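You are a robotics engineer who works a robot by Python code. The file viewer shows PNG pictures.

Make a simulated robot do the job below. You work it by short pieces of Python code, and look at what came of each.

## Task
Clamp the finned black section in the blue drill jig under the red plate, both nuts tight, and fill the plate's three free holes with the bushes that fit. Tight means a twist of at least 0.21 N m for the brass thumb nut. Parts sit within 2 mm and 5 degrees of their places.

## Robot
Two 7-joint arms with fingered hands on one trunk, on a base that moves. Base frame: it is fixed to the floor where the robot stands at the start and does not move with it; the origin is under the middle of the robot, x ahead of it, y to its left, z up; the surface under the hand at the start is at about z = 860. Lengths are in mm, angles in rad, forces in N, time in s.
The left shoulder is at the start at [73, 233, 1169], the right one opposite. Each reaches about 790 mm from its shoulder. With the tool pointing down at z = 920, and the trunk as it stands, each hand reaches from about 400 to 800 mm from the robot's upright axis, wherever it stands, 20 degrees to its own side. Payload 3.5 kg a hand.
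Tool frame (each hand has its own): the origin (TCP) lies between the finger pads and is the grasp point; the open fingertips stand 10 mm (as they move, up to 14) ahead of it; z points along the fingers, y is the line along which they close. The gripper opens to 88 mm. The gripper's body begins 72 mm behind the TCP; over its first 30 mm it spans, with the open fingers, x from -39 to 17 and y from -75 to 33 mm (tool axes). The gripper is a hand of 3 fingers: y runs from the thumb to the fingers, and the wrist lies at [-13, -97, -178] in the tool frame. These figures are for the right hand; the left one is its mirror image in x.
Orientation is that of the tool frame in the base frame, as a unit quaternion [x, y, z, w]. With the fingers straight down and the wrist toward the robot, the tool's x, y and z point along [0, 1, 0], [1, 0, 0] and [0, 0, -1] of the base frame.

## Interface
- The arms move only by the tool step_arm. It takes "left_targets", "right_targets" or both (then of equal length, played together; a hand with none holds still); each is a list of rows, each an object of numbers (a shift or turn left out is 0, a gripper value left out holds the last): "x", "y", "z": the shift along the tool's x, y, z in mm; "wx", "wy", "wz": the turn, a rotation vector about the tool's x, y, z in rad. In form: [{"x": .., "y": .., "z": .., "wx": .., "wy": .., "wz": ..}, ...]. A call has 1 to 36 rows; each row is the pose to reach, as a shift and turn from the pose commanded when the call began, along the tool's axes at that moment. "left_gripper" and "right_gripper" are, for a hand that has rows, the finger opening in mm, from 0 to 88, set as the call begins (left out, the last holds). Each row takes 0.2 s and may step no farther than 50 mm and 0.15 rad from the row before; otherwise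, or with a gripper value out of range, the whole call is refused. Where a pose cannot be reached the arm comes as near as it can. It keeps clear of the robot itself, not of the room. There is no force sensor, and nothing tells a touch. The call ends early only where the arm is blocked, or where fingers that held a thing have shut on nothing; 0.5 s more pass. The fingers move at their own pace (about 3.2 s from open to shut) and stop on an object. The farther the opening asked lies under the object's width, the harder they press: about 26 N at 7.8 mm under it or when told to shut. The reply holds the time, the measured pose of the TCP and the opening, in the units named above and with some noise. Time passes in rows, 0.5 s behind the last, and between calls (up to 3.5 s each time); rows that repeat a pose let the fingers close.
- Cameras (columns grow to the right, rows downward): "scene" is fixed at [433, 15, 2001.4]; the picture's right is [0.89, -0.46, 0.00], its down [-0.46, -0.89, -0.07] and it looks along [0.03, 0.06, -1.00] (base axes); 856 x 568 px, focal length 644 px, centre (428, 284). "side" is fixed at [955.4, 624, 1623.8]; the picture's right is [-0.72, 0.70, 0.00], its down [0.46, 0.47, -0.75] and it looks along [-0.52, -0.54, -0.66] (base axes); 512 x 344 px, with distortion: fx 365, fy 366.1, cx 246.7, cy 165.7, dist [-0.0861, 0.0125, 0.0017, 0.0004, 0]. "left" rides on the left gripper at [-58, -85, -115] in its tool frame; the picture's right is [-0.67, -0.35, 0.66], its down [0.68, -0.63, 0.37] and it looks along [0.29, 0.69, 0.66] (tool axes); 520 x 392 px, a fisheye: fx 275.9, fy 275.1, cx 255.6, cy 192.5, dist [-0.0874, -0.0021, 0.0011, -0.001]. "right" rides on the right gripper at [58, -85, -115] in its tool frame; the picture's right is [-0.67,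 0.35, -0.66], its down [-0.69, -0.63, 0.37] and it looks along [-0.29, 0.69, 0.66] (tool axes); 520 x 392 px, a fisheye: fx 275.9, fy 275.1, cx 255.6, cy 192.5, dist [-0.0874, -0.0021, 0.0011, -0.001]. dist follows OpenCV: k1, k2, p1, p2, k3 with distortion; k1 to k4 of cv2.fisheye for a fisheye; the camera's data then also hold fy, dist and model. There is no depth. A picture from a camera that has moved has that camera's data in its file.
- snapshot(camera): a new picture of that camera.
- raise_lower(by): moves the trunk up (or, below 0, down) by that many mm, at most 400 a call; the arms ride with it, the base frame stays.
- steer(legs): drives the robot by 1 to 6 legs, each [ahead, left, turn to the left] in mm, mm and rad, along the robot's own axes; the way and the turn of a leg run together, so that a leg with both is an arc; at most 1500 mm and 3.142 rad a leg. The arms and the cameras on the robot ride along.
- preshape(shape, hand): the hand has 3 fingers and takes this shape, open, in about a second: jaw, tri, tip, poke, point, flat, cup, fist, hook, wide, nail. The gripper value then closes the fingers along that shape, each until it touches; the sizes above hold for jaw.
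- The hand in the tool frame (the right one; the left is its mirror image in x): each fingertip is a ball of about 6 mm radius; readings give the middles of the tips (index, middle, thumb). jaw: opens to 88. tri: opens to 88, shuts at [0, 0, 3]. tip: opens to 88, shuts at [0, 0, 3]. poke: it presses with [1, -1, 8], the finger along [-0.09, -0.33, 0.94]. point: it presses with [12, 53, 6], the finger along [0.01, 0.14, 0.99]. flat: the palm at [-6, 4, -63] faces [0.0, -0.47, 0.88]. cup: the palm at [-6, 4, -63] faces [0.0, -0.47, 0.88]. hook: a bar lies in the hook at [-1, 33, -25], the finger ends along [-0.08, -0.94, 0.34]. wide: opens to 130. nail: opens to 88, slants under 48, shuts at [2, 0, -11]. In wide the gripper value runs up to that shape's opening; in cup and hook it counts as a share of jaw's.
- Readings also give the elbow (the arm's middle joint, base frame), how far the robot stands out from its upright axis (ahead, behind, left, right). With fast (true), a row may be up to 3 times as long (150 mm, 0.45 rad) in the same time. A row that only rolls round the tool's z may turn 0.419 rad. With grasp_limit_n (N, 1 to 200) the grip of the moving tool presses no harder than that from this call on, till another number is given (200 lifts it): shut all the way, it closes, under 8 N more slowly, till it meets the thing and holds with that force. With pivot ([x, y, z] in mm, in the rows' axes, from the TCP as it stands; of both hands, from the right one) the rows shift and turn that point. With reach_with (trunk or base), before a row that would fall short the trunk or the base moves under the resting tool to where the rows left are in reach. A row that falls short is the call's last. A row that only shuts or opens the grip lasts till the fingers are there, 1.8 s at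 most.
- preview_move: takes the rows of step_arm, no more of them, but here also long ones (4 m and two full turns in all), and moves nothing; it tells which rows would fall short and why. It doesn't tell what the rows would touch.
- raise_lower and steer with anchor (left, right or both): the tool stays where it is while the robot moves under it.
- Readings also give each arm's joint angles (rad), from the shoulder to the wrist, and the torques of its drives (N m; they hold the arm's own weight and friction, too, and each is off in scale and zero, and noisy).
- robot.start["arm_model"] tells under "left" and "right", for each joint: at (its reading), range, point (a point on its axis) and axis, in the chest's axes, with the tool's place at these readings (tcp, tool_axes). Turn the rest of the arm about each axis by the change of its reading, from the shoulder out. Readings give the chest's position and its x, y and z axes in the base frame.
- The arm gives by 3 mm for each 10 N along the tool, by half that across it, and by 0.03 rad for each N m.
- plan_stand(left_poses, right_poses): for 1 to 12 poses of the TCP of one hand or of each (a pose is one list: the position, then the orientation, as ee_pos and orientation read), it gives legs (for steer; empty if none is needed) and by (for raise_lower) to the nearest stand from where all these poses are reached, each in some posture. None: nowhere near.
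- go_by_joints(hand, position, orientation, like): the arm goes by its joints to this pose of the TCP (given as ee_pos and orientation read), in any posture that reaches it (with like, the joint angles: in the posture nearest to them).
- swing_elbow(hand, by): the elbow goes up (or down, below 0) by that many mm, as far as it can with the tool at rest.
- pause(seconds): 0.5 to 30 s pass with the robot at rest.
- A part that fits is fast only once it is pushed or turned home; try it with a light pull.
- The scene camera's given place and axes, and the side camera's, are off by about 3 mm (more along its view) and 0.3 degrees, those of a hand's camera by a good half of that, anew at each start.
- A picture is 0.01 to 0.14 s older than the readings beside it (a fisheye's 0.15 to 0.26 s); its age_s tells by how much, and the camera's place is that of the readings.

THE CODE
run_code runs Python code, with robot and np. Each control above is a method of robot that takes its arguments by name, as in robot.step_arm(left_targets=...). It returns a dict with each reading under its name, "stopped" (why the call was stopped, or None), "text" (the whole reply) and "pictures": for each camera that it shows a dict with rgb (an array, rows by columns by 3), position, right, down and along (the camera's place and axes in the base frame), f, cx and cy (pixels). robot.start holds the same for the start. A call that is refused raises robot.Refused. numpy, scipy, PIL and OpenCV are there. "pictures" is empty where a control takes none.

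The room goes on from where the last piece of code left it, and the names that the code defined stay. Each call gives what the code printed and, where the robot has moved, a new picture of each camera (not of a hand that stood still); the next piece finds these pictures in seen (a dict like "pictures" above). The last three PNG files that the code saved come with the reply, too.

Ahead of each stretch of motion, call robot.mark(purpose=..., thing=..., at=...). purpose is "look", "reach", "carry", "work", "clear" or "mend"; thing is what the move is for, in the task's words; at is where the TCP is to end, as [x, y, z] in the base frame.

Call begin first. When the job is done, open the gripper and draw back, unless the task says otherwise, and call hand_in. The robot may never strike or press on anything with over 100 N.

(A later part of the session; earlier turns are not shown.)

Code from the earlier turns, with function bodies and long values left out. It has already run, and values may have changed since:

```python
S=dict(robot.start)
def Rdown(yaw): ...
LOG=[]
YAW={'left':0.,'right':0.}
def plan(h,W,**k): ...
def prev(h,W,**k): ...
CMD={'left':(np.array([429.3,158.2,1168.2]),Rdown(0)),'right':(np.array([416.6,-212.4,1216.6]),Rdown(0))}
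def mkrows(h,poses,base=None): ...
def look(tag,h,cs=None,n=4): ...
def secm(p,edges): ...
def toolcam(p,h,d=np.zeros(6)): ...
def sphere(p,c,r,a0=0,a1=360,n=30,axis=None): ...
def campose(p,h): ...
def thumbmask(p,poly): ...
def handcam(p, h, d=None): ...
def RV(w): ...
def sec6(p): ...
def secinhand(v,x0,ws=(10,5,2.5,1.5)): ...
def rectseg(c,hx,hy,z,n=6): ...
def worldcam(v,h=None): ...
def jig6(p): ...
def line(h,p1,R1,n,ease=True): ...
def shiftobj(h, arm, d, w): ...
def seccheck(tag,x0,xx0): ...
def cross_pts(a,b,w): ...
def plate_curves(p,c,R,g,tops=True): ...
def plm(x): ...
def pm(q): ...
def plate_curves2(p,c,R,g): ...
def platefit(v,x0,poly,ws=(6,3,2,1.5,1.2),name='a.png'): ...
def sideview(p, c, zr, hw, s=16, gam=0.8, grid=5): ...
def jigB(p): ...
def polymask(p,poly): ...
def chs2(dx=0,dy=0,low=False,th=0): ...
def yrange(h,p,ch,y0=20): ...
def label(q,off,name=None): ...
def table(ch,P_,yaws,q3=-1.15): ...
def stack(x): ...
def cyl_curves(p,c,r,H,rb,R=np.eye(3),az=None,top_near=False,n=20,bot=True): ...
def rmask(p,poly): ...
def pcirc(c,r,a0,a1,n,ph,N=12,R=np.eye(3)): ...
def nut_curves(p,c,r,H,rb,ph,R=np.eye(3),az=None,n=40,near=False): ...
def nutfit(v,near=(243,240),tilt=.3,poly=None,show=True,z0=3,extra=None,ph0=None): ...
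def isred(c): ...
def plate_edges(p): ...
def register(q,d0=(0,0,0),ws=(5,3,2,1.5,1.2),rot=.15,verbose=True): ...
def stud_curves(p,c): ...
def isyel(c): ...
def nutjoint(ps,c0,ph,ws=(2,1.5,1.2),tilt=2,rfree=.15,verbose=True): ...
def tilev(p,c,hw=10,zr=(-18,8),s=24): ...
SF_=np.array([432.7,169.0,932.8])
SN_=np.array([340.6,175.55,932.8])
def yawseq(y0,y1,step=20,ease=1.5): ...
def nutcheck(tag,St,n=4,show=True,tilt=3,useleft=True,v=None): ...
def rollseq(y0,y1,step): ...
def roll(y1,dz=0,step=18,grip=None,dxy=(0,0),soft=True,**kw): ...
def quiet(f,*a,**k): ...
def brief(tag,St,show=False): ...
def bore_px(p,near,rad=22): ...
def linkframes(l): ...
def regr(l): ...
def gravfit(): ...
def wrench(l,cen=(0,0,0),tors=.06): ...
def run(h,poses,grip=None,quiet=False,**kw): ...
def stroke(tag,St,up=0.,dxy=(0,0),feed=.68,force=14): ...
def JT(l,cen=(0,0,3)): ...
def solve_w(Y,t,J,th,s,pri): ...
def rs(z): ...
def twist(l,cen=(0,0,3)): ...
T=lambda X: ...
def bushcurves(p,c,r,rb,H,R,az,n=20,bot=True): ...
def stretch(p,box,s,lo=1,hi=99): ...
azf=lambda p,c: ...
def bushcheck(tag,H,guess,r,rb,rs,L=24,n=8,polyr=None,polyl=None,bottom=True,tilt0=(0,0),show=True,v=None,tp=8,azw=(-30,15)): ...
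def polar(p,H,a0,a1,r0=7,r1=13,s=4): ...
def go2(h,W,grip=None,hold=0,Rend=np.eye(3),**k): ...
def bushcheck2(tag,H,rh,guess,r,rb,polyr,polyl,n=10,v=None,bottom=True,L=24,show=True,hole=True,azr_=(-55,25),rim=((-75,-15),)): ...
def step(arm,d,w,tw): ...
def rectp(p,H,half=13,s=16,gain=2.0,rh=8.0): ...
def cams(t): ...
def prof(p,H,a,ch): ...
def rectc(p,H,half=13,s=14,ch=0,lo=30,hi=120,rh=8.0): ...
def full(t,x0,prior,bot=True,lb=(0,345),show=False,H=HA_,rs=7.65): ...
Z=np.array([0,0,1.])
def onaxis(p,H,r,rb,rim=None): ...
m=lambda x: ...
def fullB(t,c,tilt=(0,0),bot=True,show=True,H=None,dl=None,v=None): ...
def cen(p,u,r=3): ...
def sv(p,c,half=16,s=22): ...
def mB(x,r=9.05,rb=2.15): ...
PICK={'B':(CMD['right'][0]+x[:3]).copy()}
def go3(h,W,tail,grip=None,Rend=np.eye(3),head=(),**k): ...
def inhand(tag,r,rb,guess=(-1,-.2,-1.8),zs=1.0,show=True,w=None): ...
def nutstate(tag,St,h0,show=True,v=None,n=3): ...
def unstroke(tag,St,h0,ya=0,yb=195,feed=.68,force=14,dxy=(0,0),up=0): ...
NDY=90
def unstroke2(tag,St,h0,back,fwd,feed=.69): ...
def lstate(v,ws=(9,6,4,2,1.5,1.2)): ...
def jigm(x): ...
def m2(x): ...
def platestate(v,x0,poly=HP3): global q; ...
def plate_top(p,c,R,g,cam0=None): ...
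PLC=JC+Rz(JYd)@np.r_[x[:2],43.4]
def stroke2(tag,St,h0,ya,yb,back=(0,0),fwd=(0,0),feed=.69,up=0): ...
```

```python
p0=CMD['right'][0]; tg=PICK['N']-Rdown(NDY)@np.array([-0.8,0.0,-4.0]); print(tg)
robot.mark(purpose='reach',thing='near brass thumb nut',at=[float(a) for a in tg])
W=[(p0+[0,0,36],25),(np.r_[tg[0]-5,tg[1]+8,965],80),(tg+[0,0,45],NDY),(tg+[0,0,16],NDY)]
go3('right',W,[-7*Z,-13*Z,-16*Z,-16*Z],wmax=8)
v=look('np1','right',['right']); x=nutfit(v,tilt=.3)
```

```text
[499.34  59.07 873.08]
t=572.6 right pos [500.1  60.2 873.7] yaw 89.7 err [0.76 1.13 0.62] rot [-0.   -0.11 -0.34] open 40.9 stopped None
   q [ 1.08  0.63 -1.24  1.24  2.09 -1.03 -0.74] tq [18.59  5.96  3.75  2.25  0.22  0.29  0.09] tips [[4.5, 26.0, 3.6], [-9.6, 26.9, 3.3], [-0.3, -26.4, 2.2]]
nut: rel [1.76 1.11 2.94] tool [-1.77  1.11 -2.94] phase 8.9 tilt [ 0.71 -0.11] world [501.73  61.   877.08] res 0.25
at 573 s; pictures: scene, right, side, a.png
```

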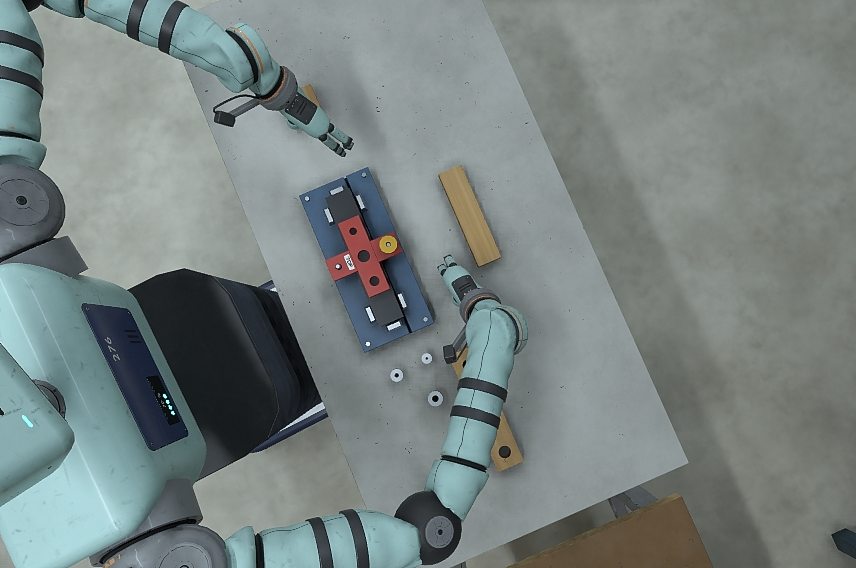

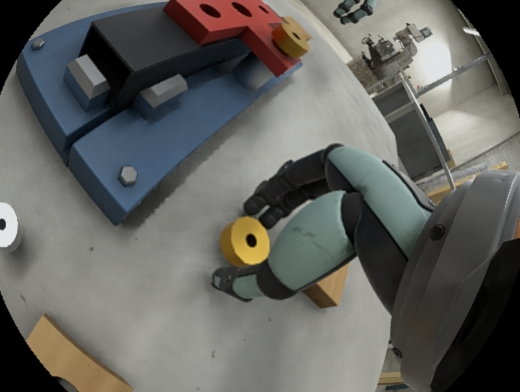

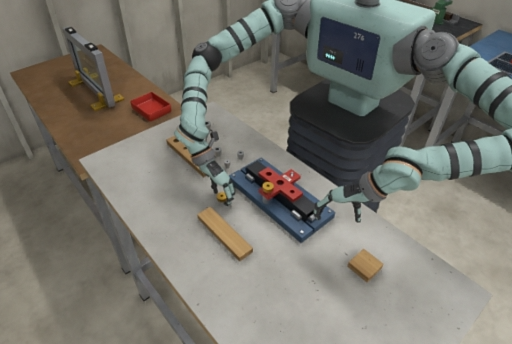

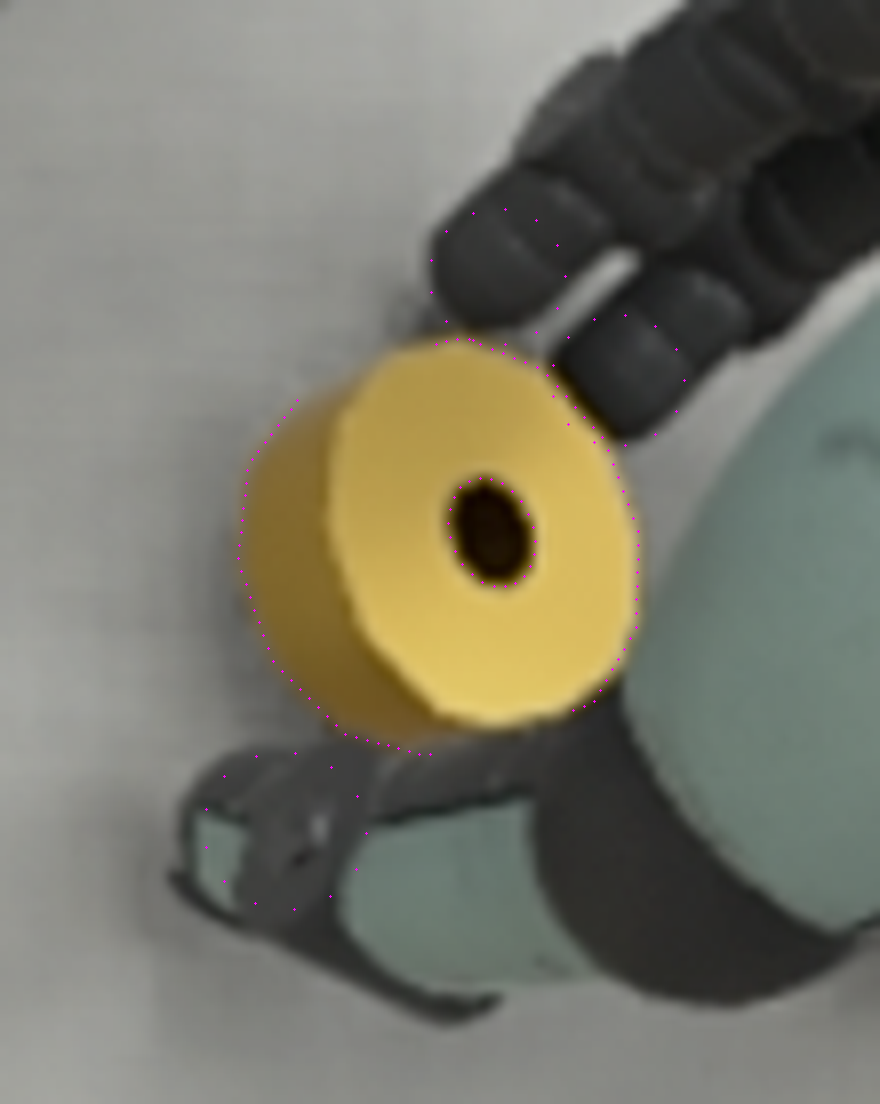

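```python
p0,R0=CMD['right']; p0=p0+R0@[-1.4,0.9,0.2]
run('right',[(p0,R0)],grip=0,grasp_limit_n=12)
if S['right_opening']>25: run('right',[CMD['right']],grip=0)
v=look('np2','right',['right']); x=nutfit(v,tilt=3,show=False); nt=R0.T@x[:3]
assert np.abs(nt[:2]).max()<3.5
tg=np.r_[SN_[:2]+[0.1,-0.3],PLC[2]+29.5]-Rdown(195)@nt-[3.5,2.0,-2.0]
robot.mark(purpose='carry',thing='near brass thumb nut',at=[float(a) for a in tg-8*Z])
W=[(p0+[0,0,45],NDY),(p0+[-25,15,102],110),(tg+[4,-4,26],190),(tg,195)]
prev('right',W,wmax=8)
go3('right',W,[0*Z],wmax=8,vmax=30,rad=18,ease=2.5)
v,x=nutcheck('r10',SN_)
```

```text
t=573.3 right pos [501.5  61.7 872.6] yaw 89.7 err [ 0.76  1.73 -0.28] rot [-0.   -0.11 -0.34] open 29.4 stopped None
   q [ 1.08  0.62 -1.23  1.23  2.09 -1.03 -0.74] tq [19.06  5.26  3.52  1.42  0.24  0.13  0.08] tips [[5.1, 19.5, 2.6], [-10.4, 19.3, 2.9], [0.3, -21.3, 2.1]]
t=574.0 right pos [501.6  61.6 872.4] yaw 89.7 err [ 0.86  1.63 -0.48] rot [-0.   -0.11 -0.34] open 23.1 stopped None
   q [ 1.08  0.62 -1.23  1.23  2.09 -1.03 -0.74] tq [19.23  5.83  3.87  2.12  0.32  0.18  0.12] tips [[5.7, 15.9, 4.0], [-8.8, 15.8, 3.1], [-0.6, -18.7, 2.0]]
nut: rel [ 0.49 -1.64  3.64] tool [-0.51 -1.65 -3.64] phase 8.5 tilt [ 1.23 -0.39] world [501.62  59.17 877.85] res 0.26
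17 rows: every row is in reach
t=578.3 right pos [335.5 174.5 951.5] yaw -165.0 err [-0.24  2.15 -0.06] rot [ 0.    0.   -0.05] open 21.8 stopped None
   q [ 1.38  0.17 -1.35  1.25  2.66 -2.17 -1.29] tq [17.78  3.67  3.68  1.69  0.35  0.1   0.07] tips [[3.7, 15.8, 2.8], [-8.8, 15.8, 3.1], [-0.6, -18.7, 2.0]]
nut: rel [0.56 1.12 3.49] tool [-0.94 -0.83 -3.49] phase 27.3 tilt [-1.23  0.92] world [336.7  174.82 956.72] res 0.26
reg [ 3.19 -0.3  -3.46 -0.    0.03  0.35] n 204 med 0.14
reg [ 4.25 -0.16 -1.29  0.04  0.36  0.02] n 221 med 0.25
nut joint [339.49 173.92 953.15  -0.82  -0.56   0.79  15.05] sd [0.06 0.04 0.05 1.1  0.46 0.43 0.07]
nut top - stud tip [-1.11 -1.63 20.35] (right only [-0.99 -1.65 20.52] ) over plate 29.45 tcp-cmd [ 3.32  0.43 -1.74] nut in tool [-0.99 -0.72 -3.32] yaw -164.6
if on the axis: over plate 29.98 side miss [-0.64 -1.8 ] phase 29.2
at 578 s; pictures: scene, right, side, a.png
```

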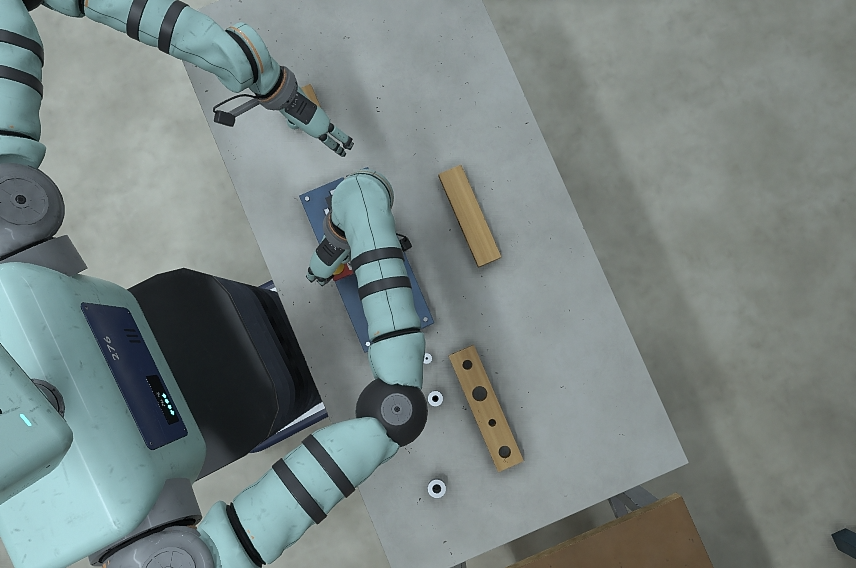

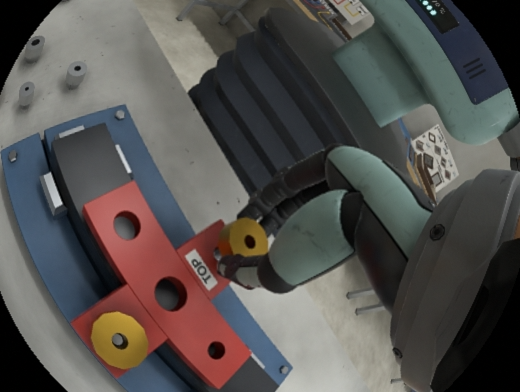

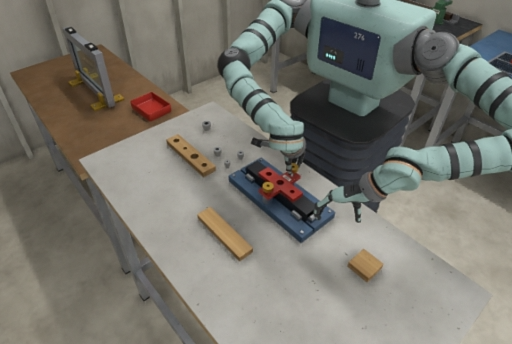

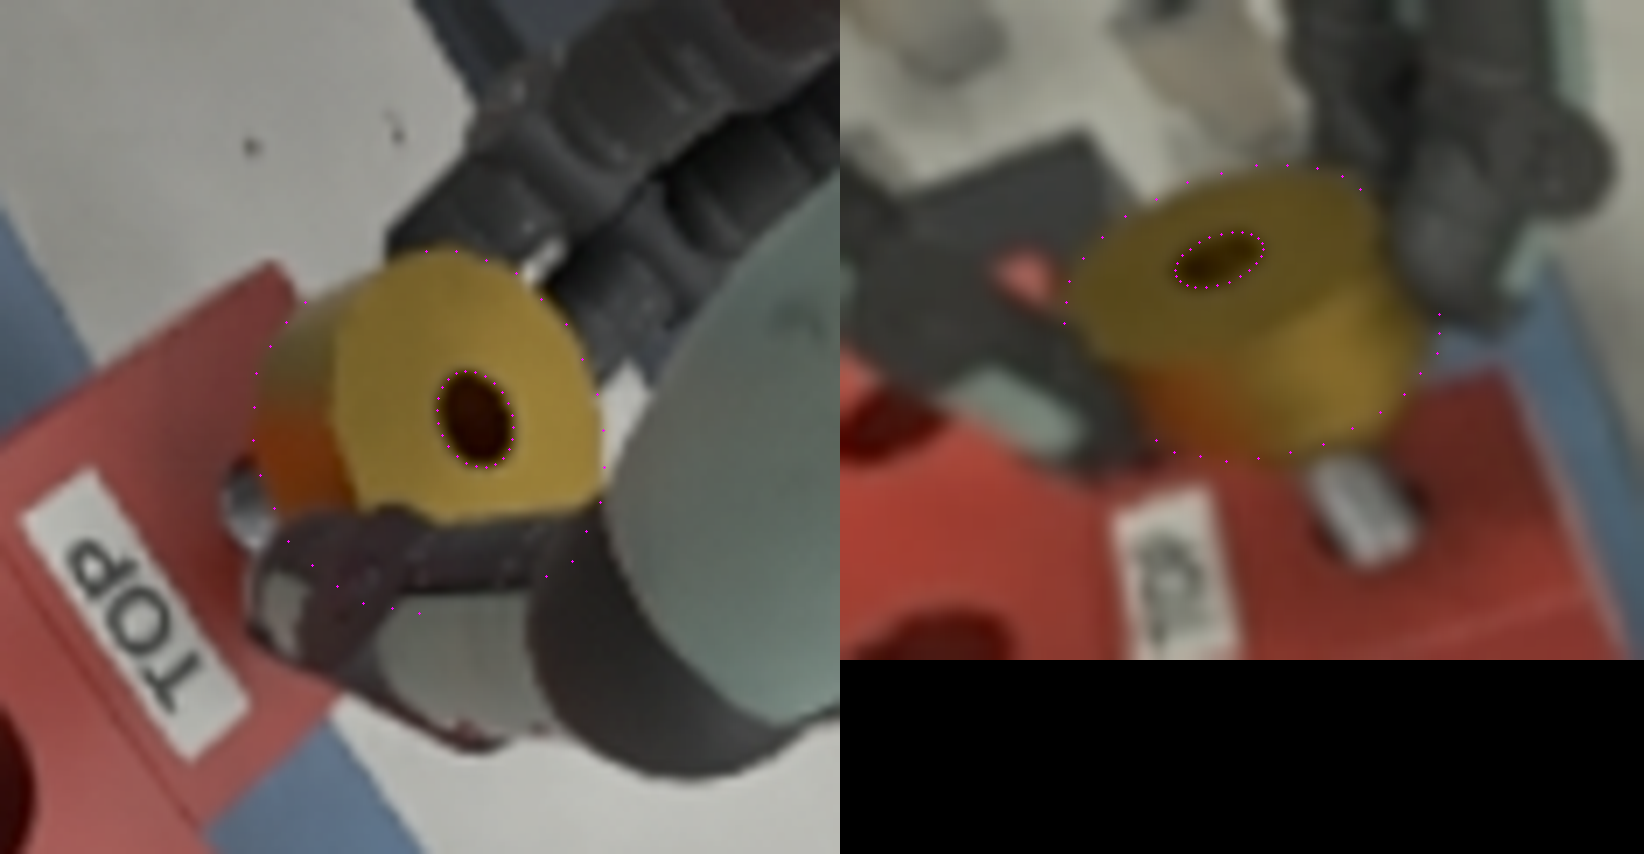

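```python
p0,R0=CMD['right']; p1=p0+[1.05,1.5,-9.4]
run('right',[(p1+z*Z,R0) for z in (8,6,4,2,.6,0,0)]); print(twist(LOG[-1])[0])
v=nutstate('r11',SN_,21)
```

```text
t=579.8 right pos [337.5 174.1 943.2] yaw -165.1 err [0.71 0.25 1.04] rot [ 0.09 -0.07 -0.14] open 21.8 stopped None
   q [ 1.37  0.15 -1.35  1.22  2.64 -2.17 -1.31] tq [18.13  1.64  4.08  1.48  0.25  0.57 -0.05] tips [[3.7, 15.8, 2.8], [-8.8, 15.8, 3.1], [0.5, -18.6, 2.6]]
[-4.   -2.38  1.15 -0.   -0.    0.  ]
r11 t 579.8 h 20.96 off [-0.23 -0.61] phase 23.1 yaw -164.8 in tool [-0.74 -0.23 -3.34] tilt [-1.49  1.07] res 0.29 tips x [3.7, -8.8, 0.5]
at 580 s; pictures: scene, right, side, a.png
```

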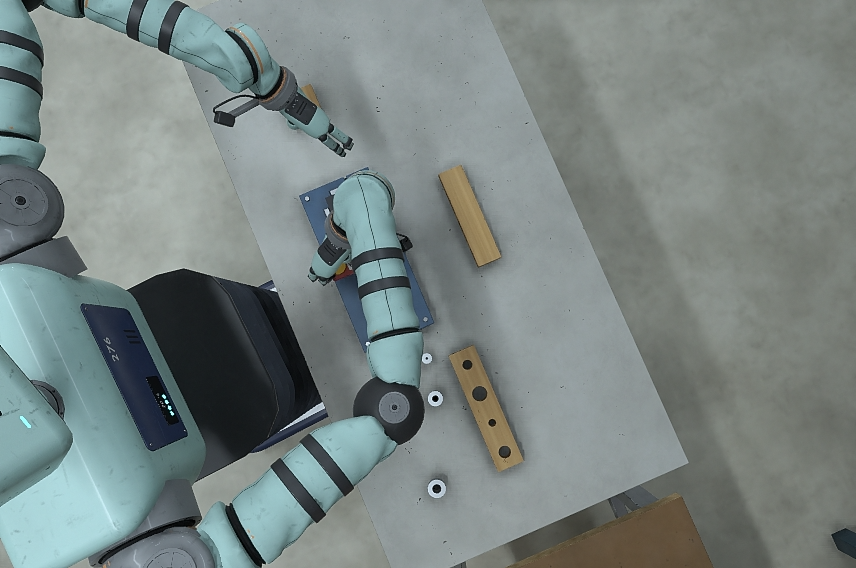

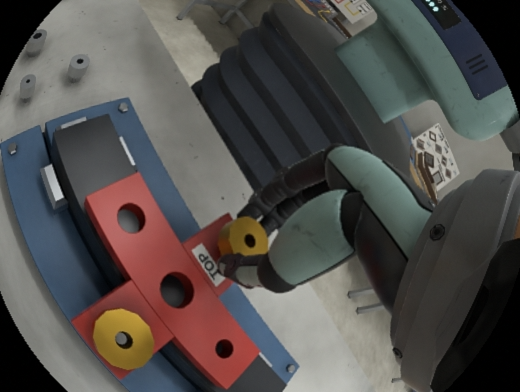

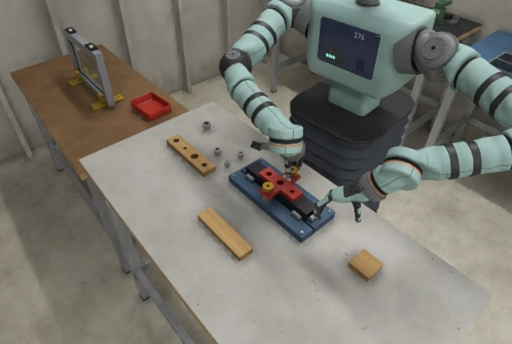

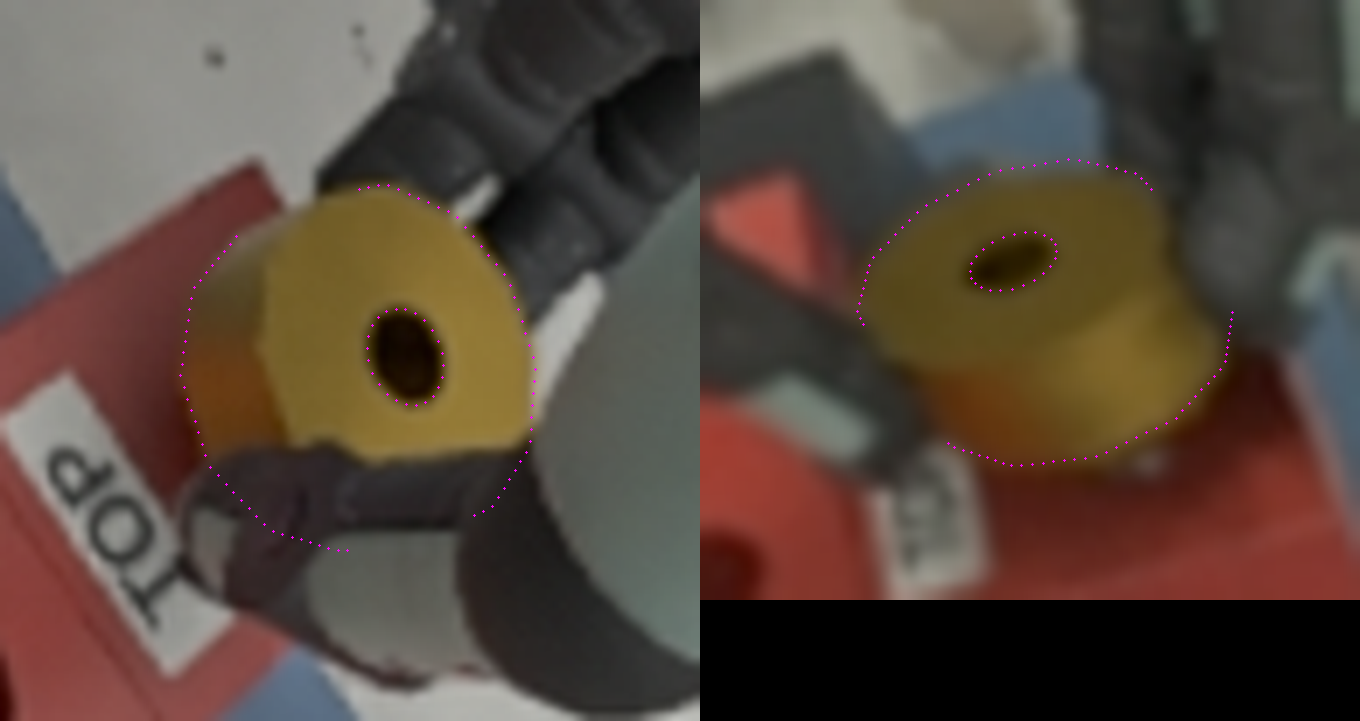

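```python
robot.mark(purpose='work',thing='near brass thumb nut',at=[336.9,174.1,938.5])
p0=CMD['right'][0]
ps=[(p0+u*np.array([.2,.7,-1.2])+min(1,u*12)*(1-u)*np.array([-.3,-.9,0]),Rdown(195-195*u)) for u in yawseq(195,0,8.2,2)]
run('right',ps); print(twist(LOG[-1])[0],YAW)
v=nutstate('r12',SN_,20.3)
```

```text
t=585.3 right pos [337.8 177.4 943.2] yaw 0.1 err [0.81 2.85 2.24] rot [ 0.4  -0.08  0.08] open 20.4 stopped None
   q [ 0.82  0.2  -1.17  2.03  1.15 -2.52  2.45] tq [11.74 -1.13  2.14  2.76 -0.26 -0.55  0.05] tips [[7.1, 16.2, 3.7], [-9.6, 15.4, 3.8], [-0.5, -17.7, 1.8]]
[-2.21  0.1   2.3  -0.01 -0.01  0.05] {'left': -55, 'right': np.float64(0.0)}
r12 t 585.3 h 19.90 off [ 0.5 -1. ] phase 15.9 yaw 2.0 in tool [-0.88  0.32 -2.72] tilt [-0.03 -1.5 ] res 0.26 tips x [7.1, -9.6, -0.5]
at 585 s; pictures: scene, right, side, a.png
```

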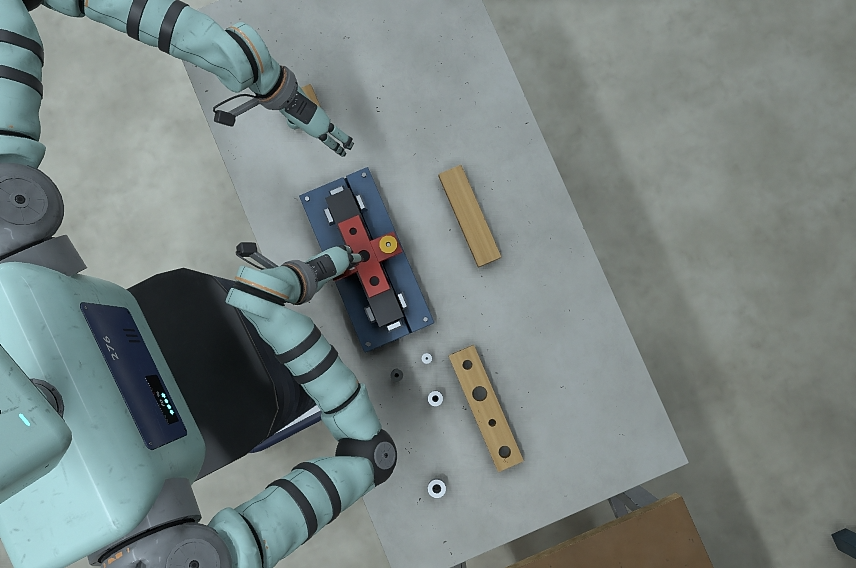

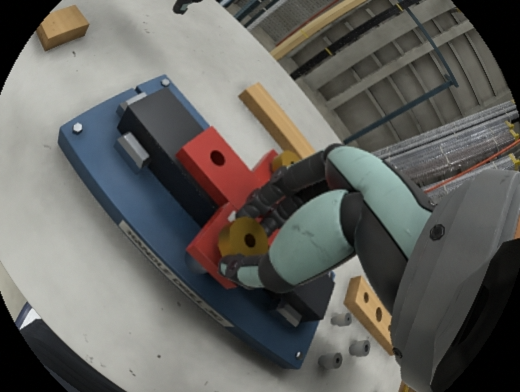

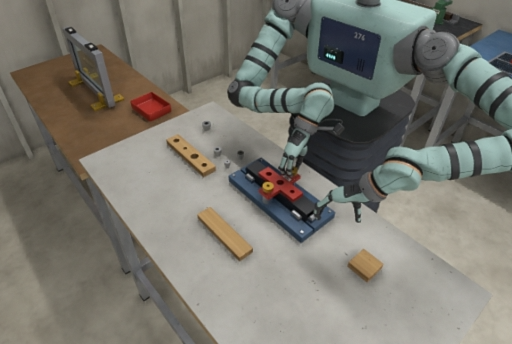

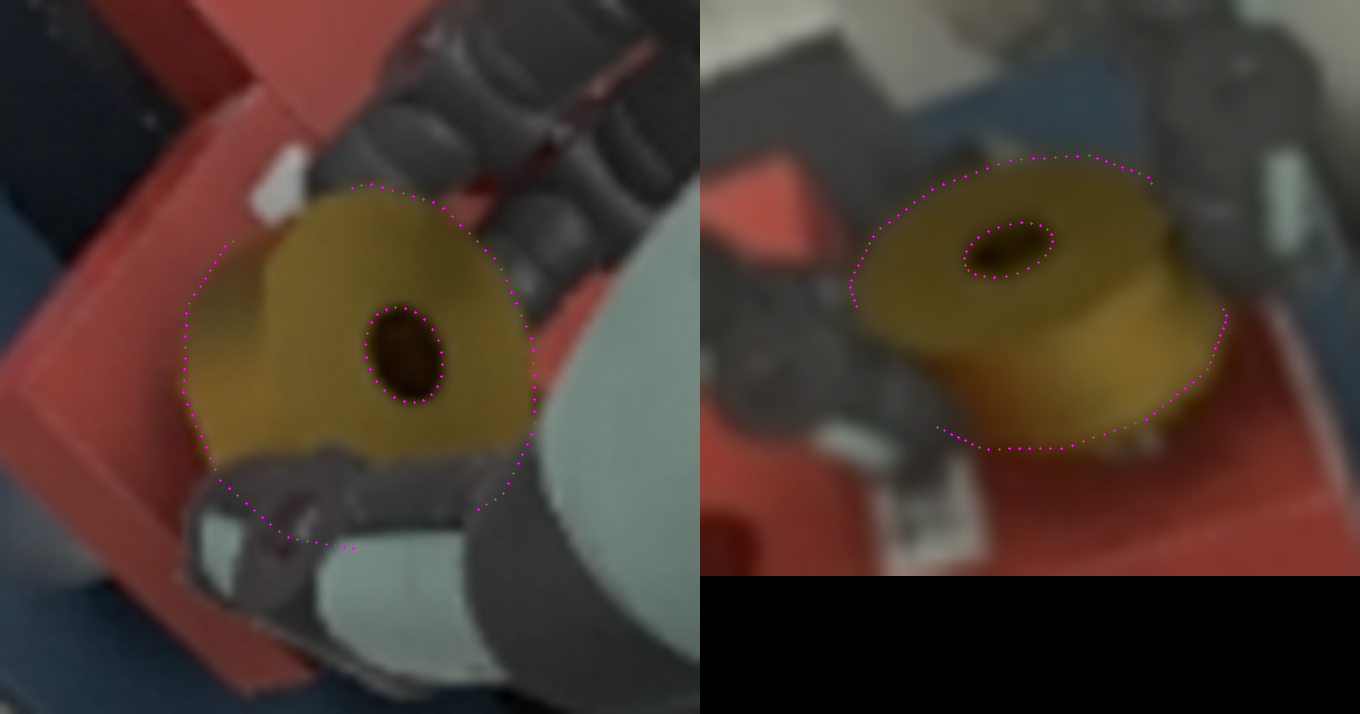

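```python
h=20.1; d_=np.array([0,.5])
for i in range(5):
    v=stroke2('rn%d'%i,SN_,h,195,0,(-.3,-1.4) if i==0 else -d_,d_,feed=.68,up=1.2 if i==0 else 0); h=v['hax']-.68
    if v['w'][5]>.2: break
```

```text
rn0 t 589.4 h 20.36 off [-0.15 -0.52] phase 11.6 yaw -165.3 in tool [-0.95 -0.44 -3.35] tilt [-0.98  0.18] res 0.29 tips x [5.0, -10.3, -0.1]
   end: tips [[5.6, 14.6, 2.8], [-10.7, 14.6, 3.1], [2.0, -18.5, 2.5]] [-2.07 -2.22 -0.99  0.01  0.01 -0.07]
rn1 t 597.9 h 19.61 off [-0.22 -0.53] phase 1.7 yaw -164.7 in tool [-0.76 -0.17 -3.58] tilt [-0.37  0.16] res 0.26 tips x [4.0, -9.8, 0.8]
   end: tips [[6.8, 15.9, 3.3], [-8.8, 13.9, 3.3], [2.2, -17.8, 3.4]] [ 0.36 -0.9  -1.31  0.   -0.01  0.05]
rn2 t 606.2 h 18.95 off [-0.21 -0.5 ] phase 17.5 yaw -168.3 in tool [-0.73 -1.02 -3.31] tilt [-0.69  0.83] res 0.30 tips x [5.9, -10.6, -0.5]
   end: tips [[6.1, 18.1, 3.2], [-8.8, 16.8, 3.5], [0.7, -17.0, 2.6]] [-4.03 -0.81  1.07 -0.   -0.01  0.18]
rn3 t 614.1 h 18.23 off [-0.19 -0.56] phase 26.3 yaw -168.0 in tool [-0.11 -0.77 -3.84] tilt [0.44 0.31] res 0.28 tips x [5.0, -10.2, 0.4]
   end: tips [[4.5, 14.9, 2.9], [-10.1, 15.0, 3.4], [-0.5, -18.6, 1.4]] [-5.68 -3.49 -0.47  0.   -0.01 -0.03]
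rn4 t 622.5 h 17.54 off [-0.21 -0.59] phase 20.0 yaw -165.7 in tool [ 0.5  -0.88 -3.34] tilt [0.03 0.12] res 0.27 tips x [4.7, -9.0, 0.0]
   end: tips [[6.1, 17.9, 2.8], [-9.6, 16.0, 2.5], [1.0, -16.8, 2.1]] [ 0.97 -1.61 -0.86 -0.   -0.01  0.07]
at 628 s; pictures: scene, right, side, a.png
```

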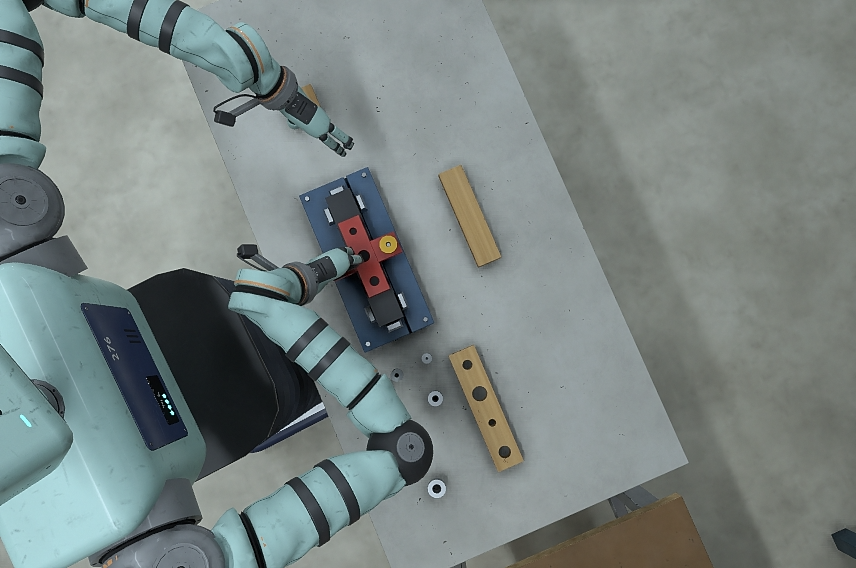

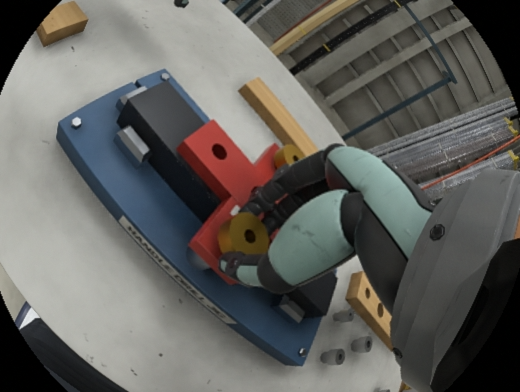

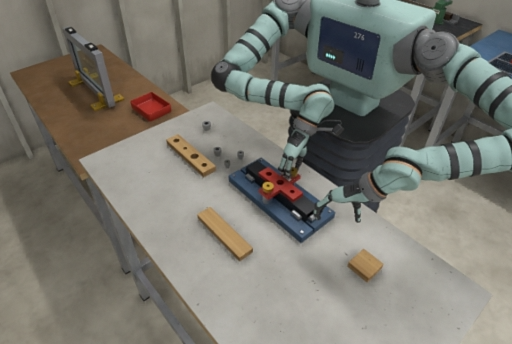

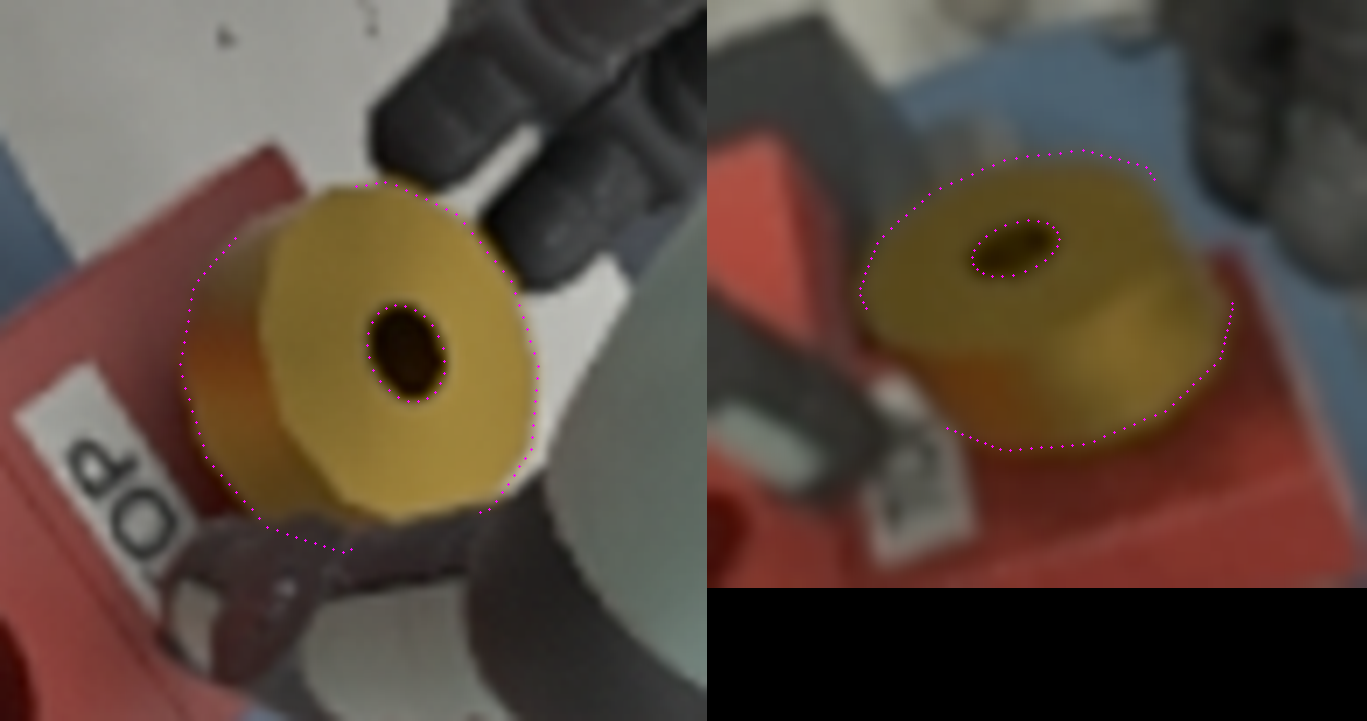

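```python
v=stroke2('rn5',SN_,h,195,0,-d_,d_,feed=.68); h=v['hax']-.68
assert S['right_fingertips'][2][0]>-3 and v['w'][5]<.22
run('right',[CMD['right']],grip=37,quiet=True)
roll(195,.2,step=22,quiet=True,dxy=(.2,-.2))
v=nutstate('rn6',SN_,h)
run('right',[CMD['right']],grip=0,quiet=True,grasp_limit_n=18)
for y in (100,75,55,38,22):
    dy=YAW['right']-y; roll(y,-dy/290,step=16 if dy>40 else 9,quiet=True,soft=False,dxy=d_*dy/200); w_=twist(LOG[-1])[0]; print(y,S['right_fingertips'],w_)
    if S['right_fingertips'][2][0]<-4.0 or w_[5]>.25: break
v=nutstate('rn7',SN_,16)
```

```text
rn5 t 631.7 h 16.85 off [-0.18 -0.54] phase 2.3 yaw -165.2 in tool [ 0.42 -1.91 -4.13] tilt [0.11 0.52] res 0.26 tips x [5.3, -9.6, 0.0]
   end: tips [[4.8, 16.4, 4.0], [-10.3, 14.9, 2.5], [0.1, -16.6, 3.2]] [ 1.52 -3.31 -1.88  0.01  0.    0.02]
rn6 t 640.2 h 16.22 off [-0.23 -0.56] phase 27.1 yaw -165.8 in tool [-0.32 -1.62 -3.94] tilt [ 0.76 -0.26] res 0.26 tips x [4.6, -8.6, 0.7]
100 [[3.8, 14.6, 3.3], [-10.0, 14.4, 3.3], [0.0, -17.9, 2.7]] [-2.09 -5.07 -1.03 -0.   -0.01  0.05]
75 [[6.0, 15.0, 3.0], [-9.2, 15.7, 2.3], [-1.6, -17.7, 2.0]] [-3.99 -3.92 -1.13 -0.    0.02  0.04]
55 [[6.0, 15.0, 3.0], [-9.7, 16.5, 3.9], [-1.4, -18.0, 2.2]] [-5.78 -5.38 -1.74 -0.01 -0.01  0.2 ]
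38 [[6.0, 14.3, 2.7], [-8.7, 17.1, 4.3], [-2.6, -18.7, 2.1]] [-7.52 -3.97 -0.17  0.02  0.01  0.26]
rn7 t 647.9 h 15.60 off [ 0.25 -0.58] phase 29.5 yaw 41.0 in tool [-1.84 -0.1  -3.93] tilt [ 1.21 -1.21] res 0.26 tips x [6.0, -8.7, -2.6]
at 648 s; pictures: scene, right, side, a.png
```

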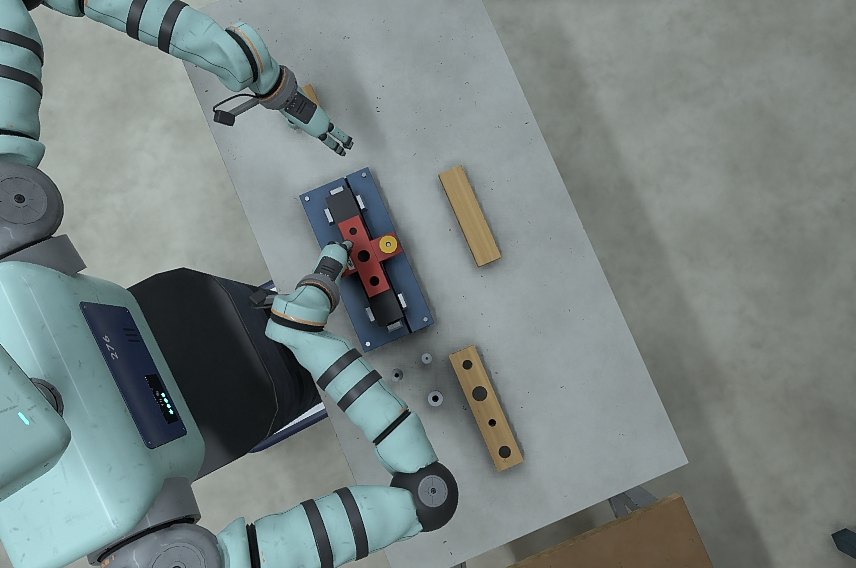

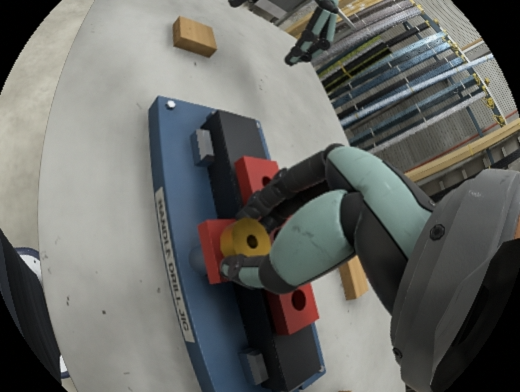

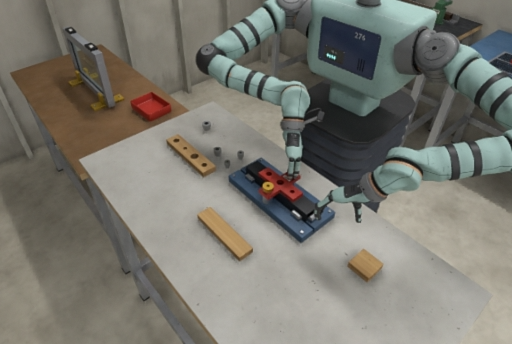

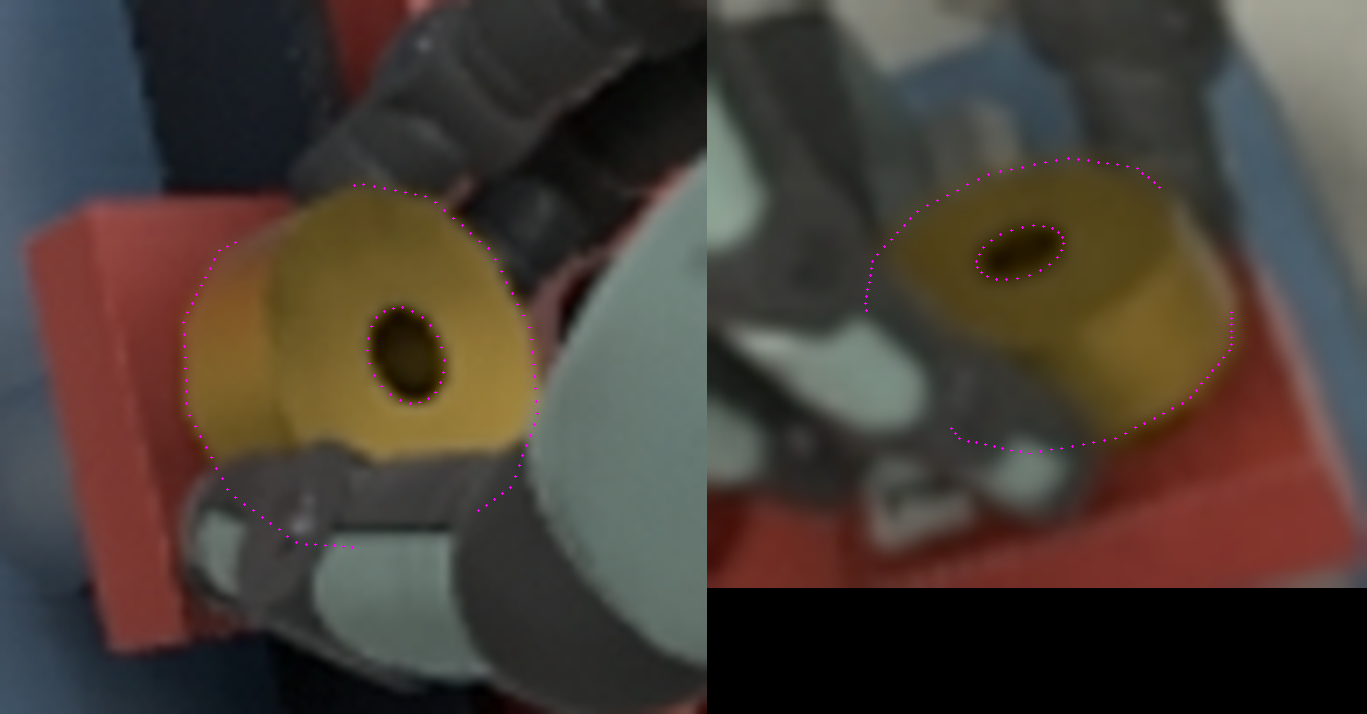

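```python
for i,y in enumerate((24,11,0)):
    roll(y,0,step=6,quiet=True,dxy=(Rdown(y+6)@[.5,.5,0])[:2] if i<2 else (0,0)); w_=twist(LOG[-1],(-2,0,3)); print(y,S['right_fingertips'],w_)
    v=nutstate('rn8%d'%i,SN_,15.7)
    if w_[0][5]>.4 or S['right_fingertips'][2][0]<-6.5: break
```

```text
24 [[5.7, 14.0, 2.5], [-7.7, 17.3, 4.1], [-0.6, -18.4, 3.1]] (array([-10.34,  -4.41,  -1.66,  -0.  ,  -0.01,   0.44]), np.float64(0.05), 2.2)
rn80 t 649.1 h 15.40 off [ 0.54 -0.79] phase 23.1 yaw 25.8 in tool [-3.16  0.07 -3.68] tilt [ 0.56 -1.51] res 0.27 tips x [5.7, -7.7, -0.6]
at 649 s; pictures: scene, right, side, a.png
```

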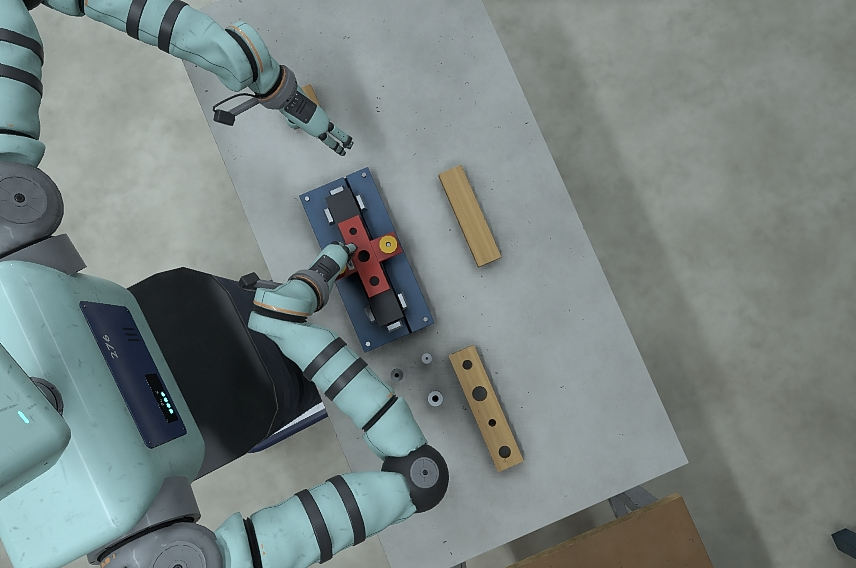

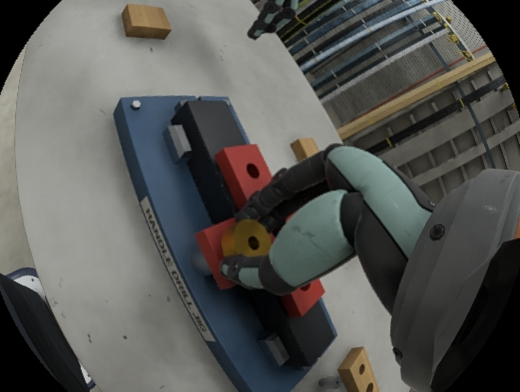

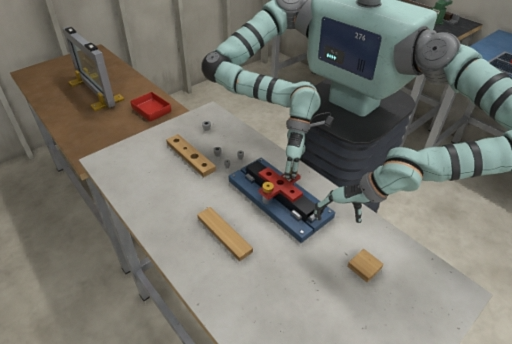

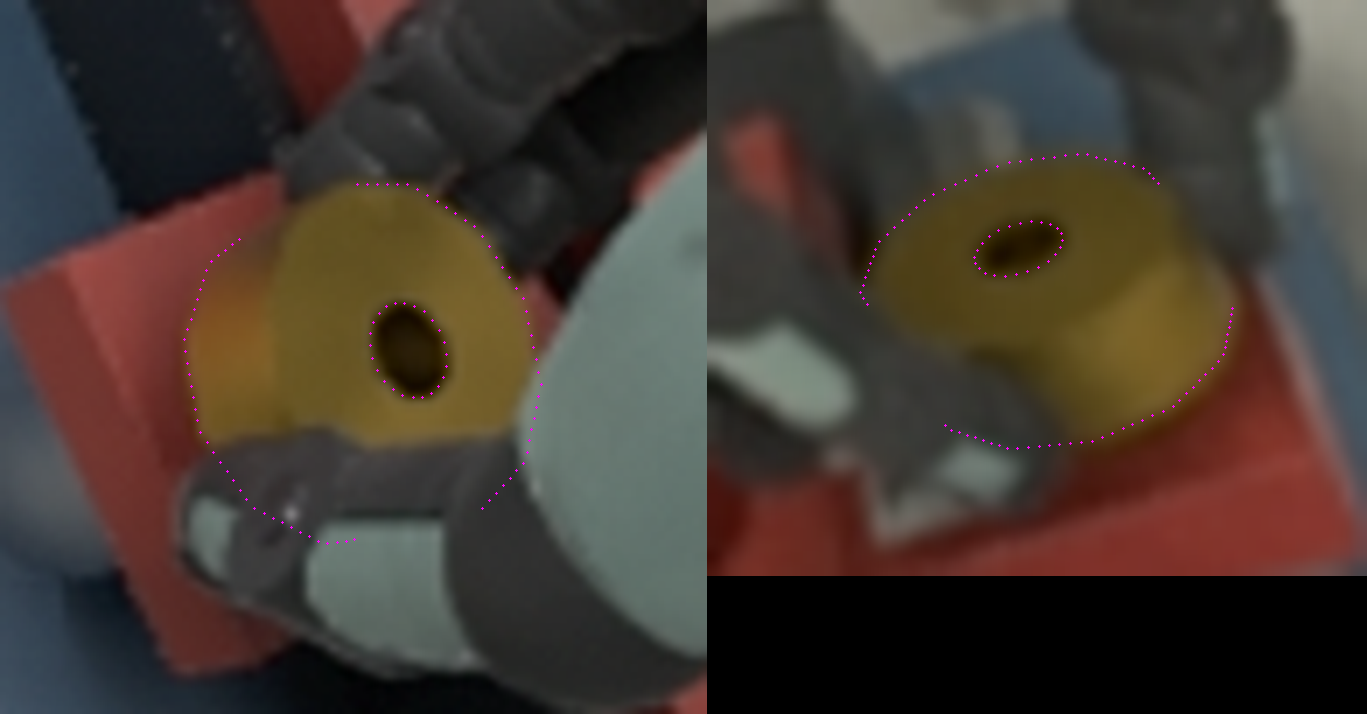

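```python
roll(14,0,step=6,quiet=True); print(S['right_fingertips'],twist(LOG[-1],(-3,0,3)))
v=nutstate('rn9',SN_,15.7,show=False)
robot.mark(purpose='clear',thing='near brass thumb nut',at=[337.,174.,975.])
run('right',[CMD['right']],grip=40); print(twist(LOG[-1]))
v=nutstate('rn10',SN_,15.7); print(PICK)
```

```text
[[6.9, 13.6, 3.4], [-8.7, 17.0, 3.3], [-1.7, -18.0, 1.9]] (array([-10.99,  -3.81,  -1.37,   0.01,   0.01,   0.41]), np.float64(0.051), 1.9)
rn9 t 650.3 h 15.21 off [ 0.65 -1.43] phase 20.0 yaw 15.3 in tool [-2.82  1.12 -3.53] tilt [ 0.16 -2.17] res 0.32 tips x [6.9, -8.7, -1.7]
t=651.7 right pos [337.5 175.3 936.1] yaw 13.9 err [ 0.43  0.77 -1.64] rot [-0.07 -0.09 -0.1 ] open 40.2 stopped None
   q [ 1.15  0.38 -1.44  2.08  1.11 -2.02  2.32] tq [14.44  0.58  3.44  2.46 -0.42 -0.37  0.11] tips [[4.8, 26.2, 3.9], [-8.9, 26.2, 3.1], [-0.3, -27.1, 1.6]]
(array([-0.22, -0.08, -0.03, -0.01, -0.01,  0.03]), np.float64(0.051), 1.9)
rn10 t 651.7 h 15.61 off [ 0.35 -1.  ] phase 21.2 yaw 14.3 in tool [-0.07  1.99 -4.43] tilt [ 0.39 -2.29] res 0.24 tips x [4.8, -8.9, -0.3]
{'B': array([398.06, -31.57, 886.33]), 'A': array([337.57, -33.43, 886.29]), 'C': array([379.48, -98.95, 885.31]), 'N': array([500.14,  59.07, 877.08])}
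at 652 s; pictures: scene, right, side, a.png
```

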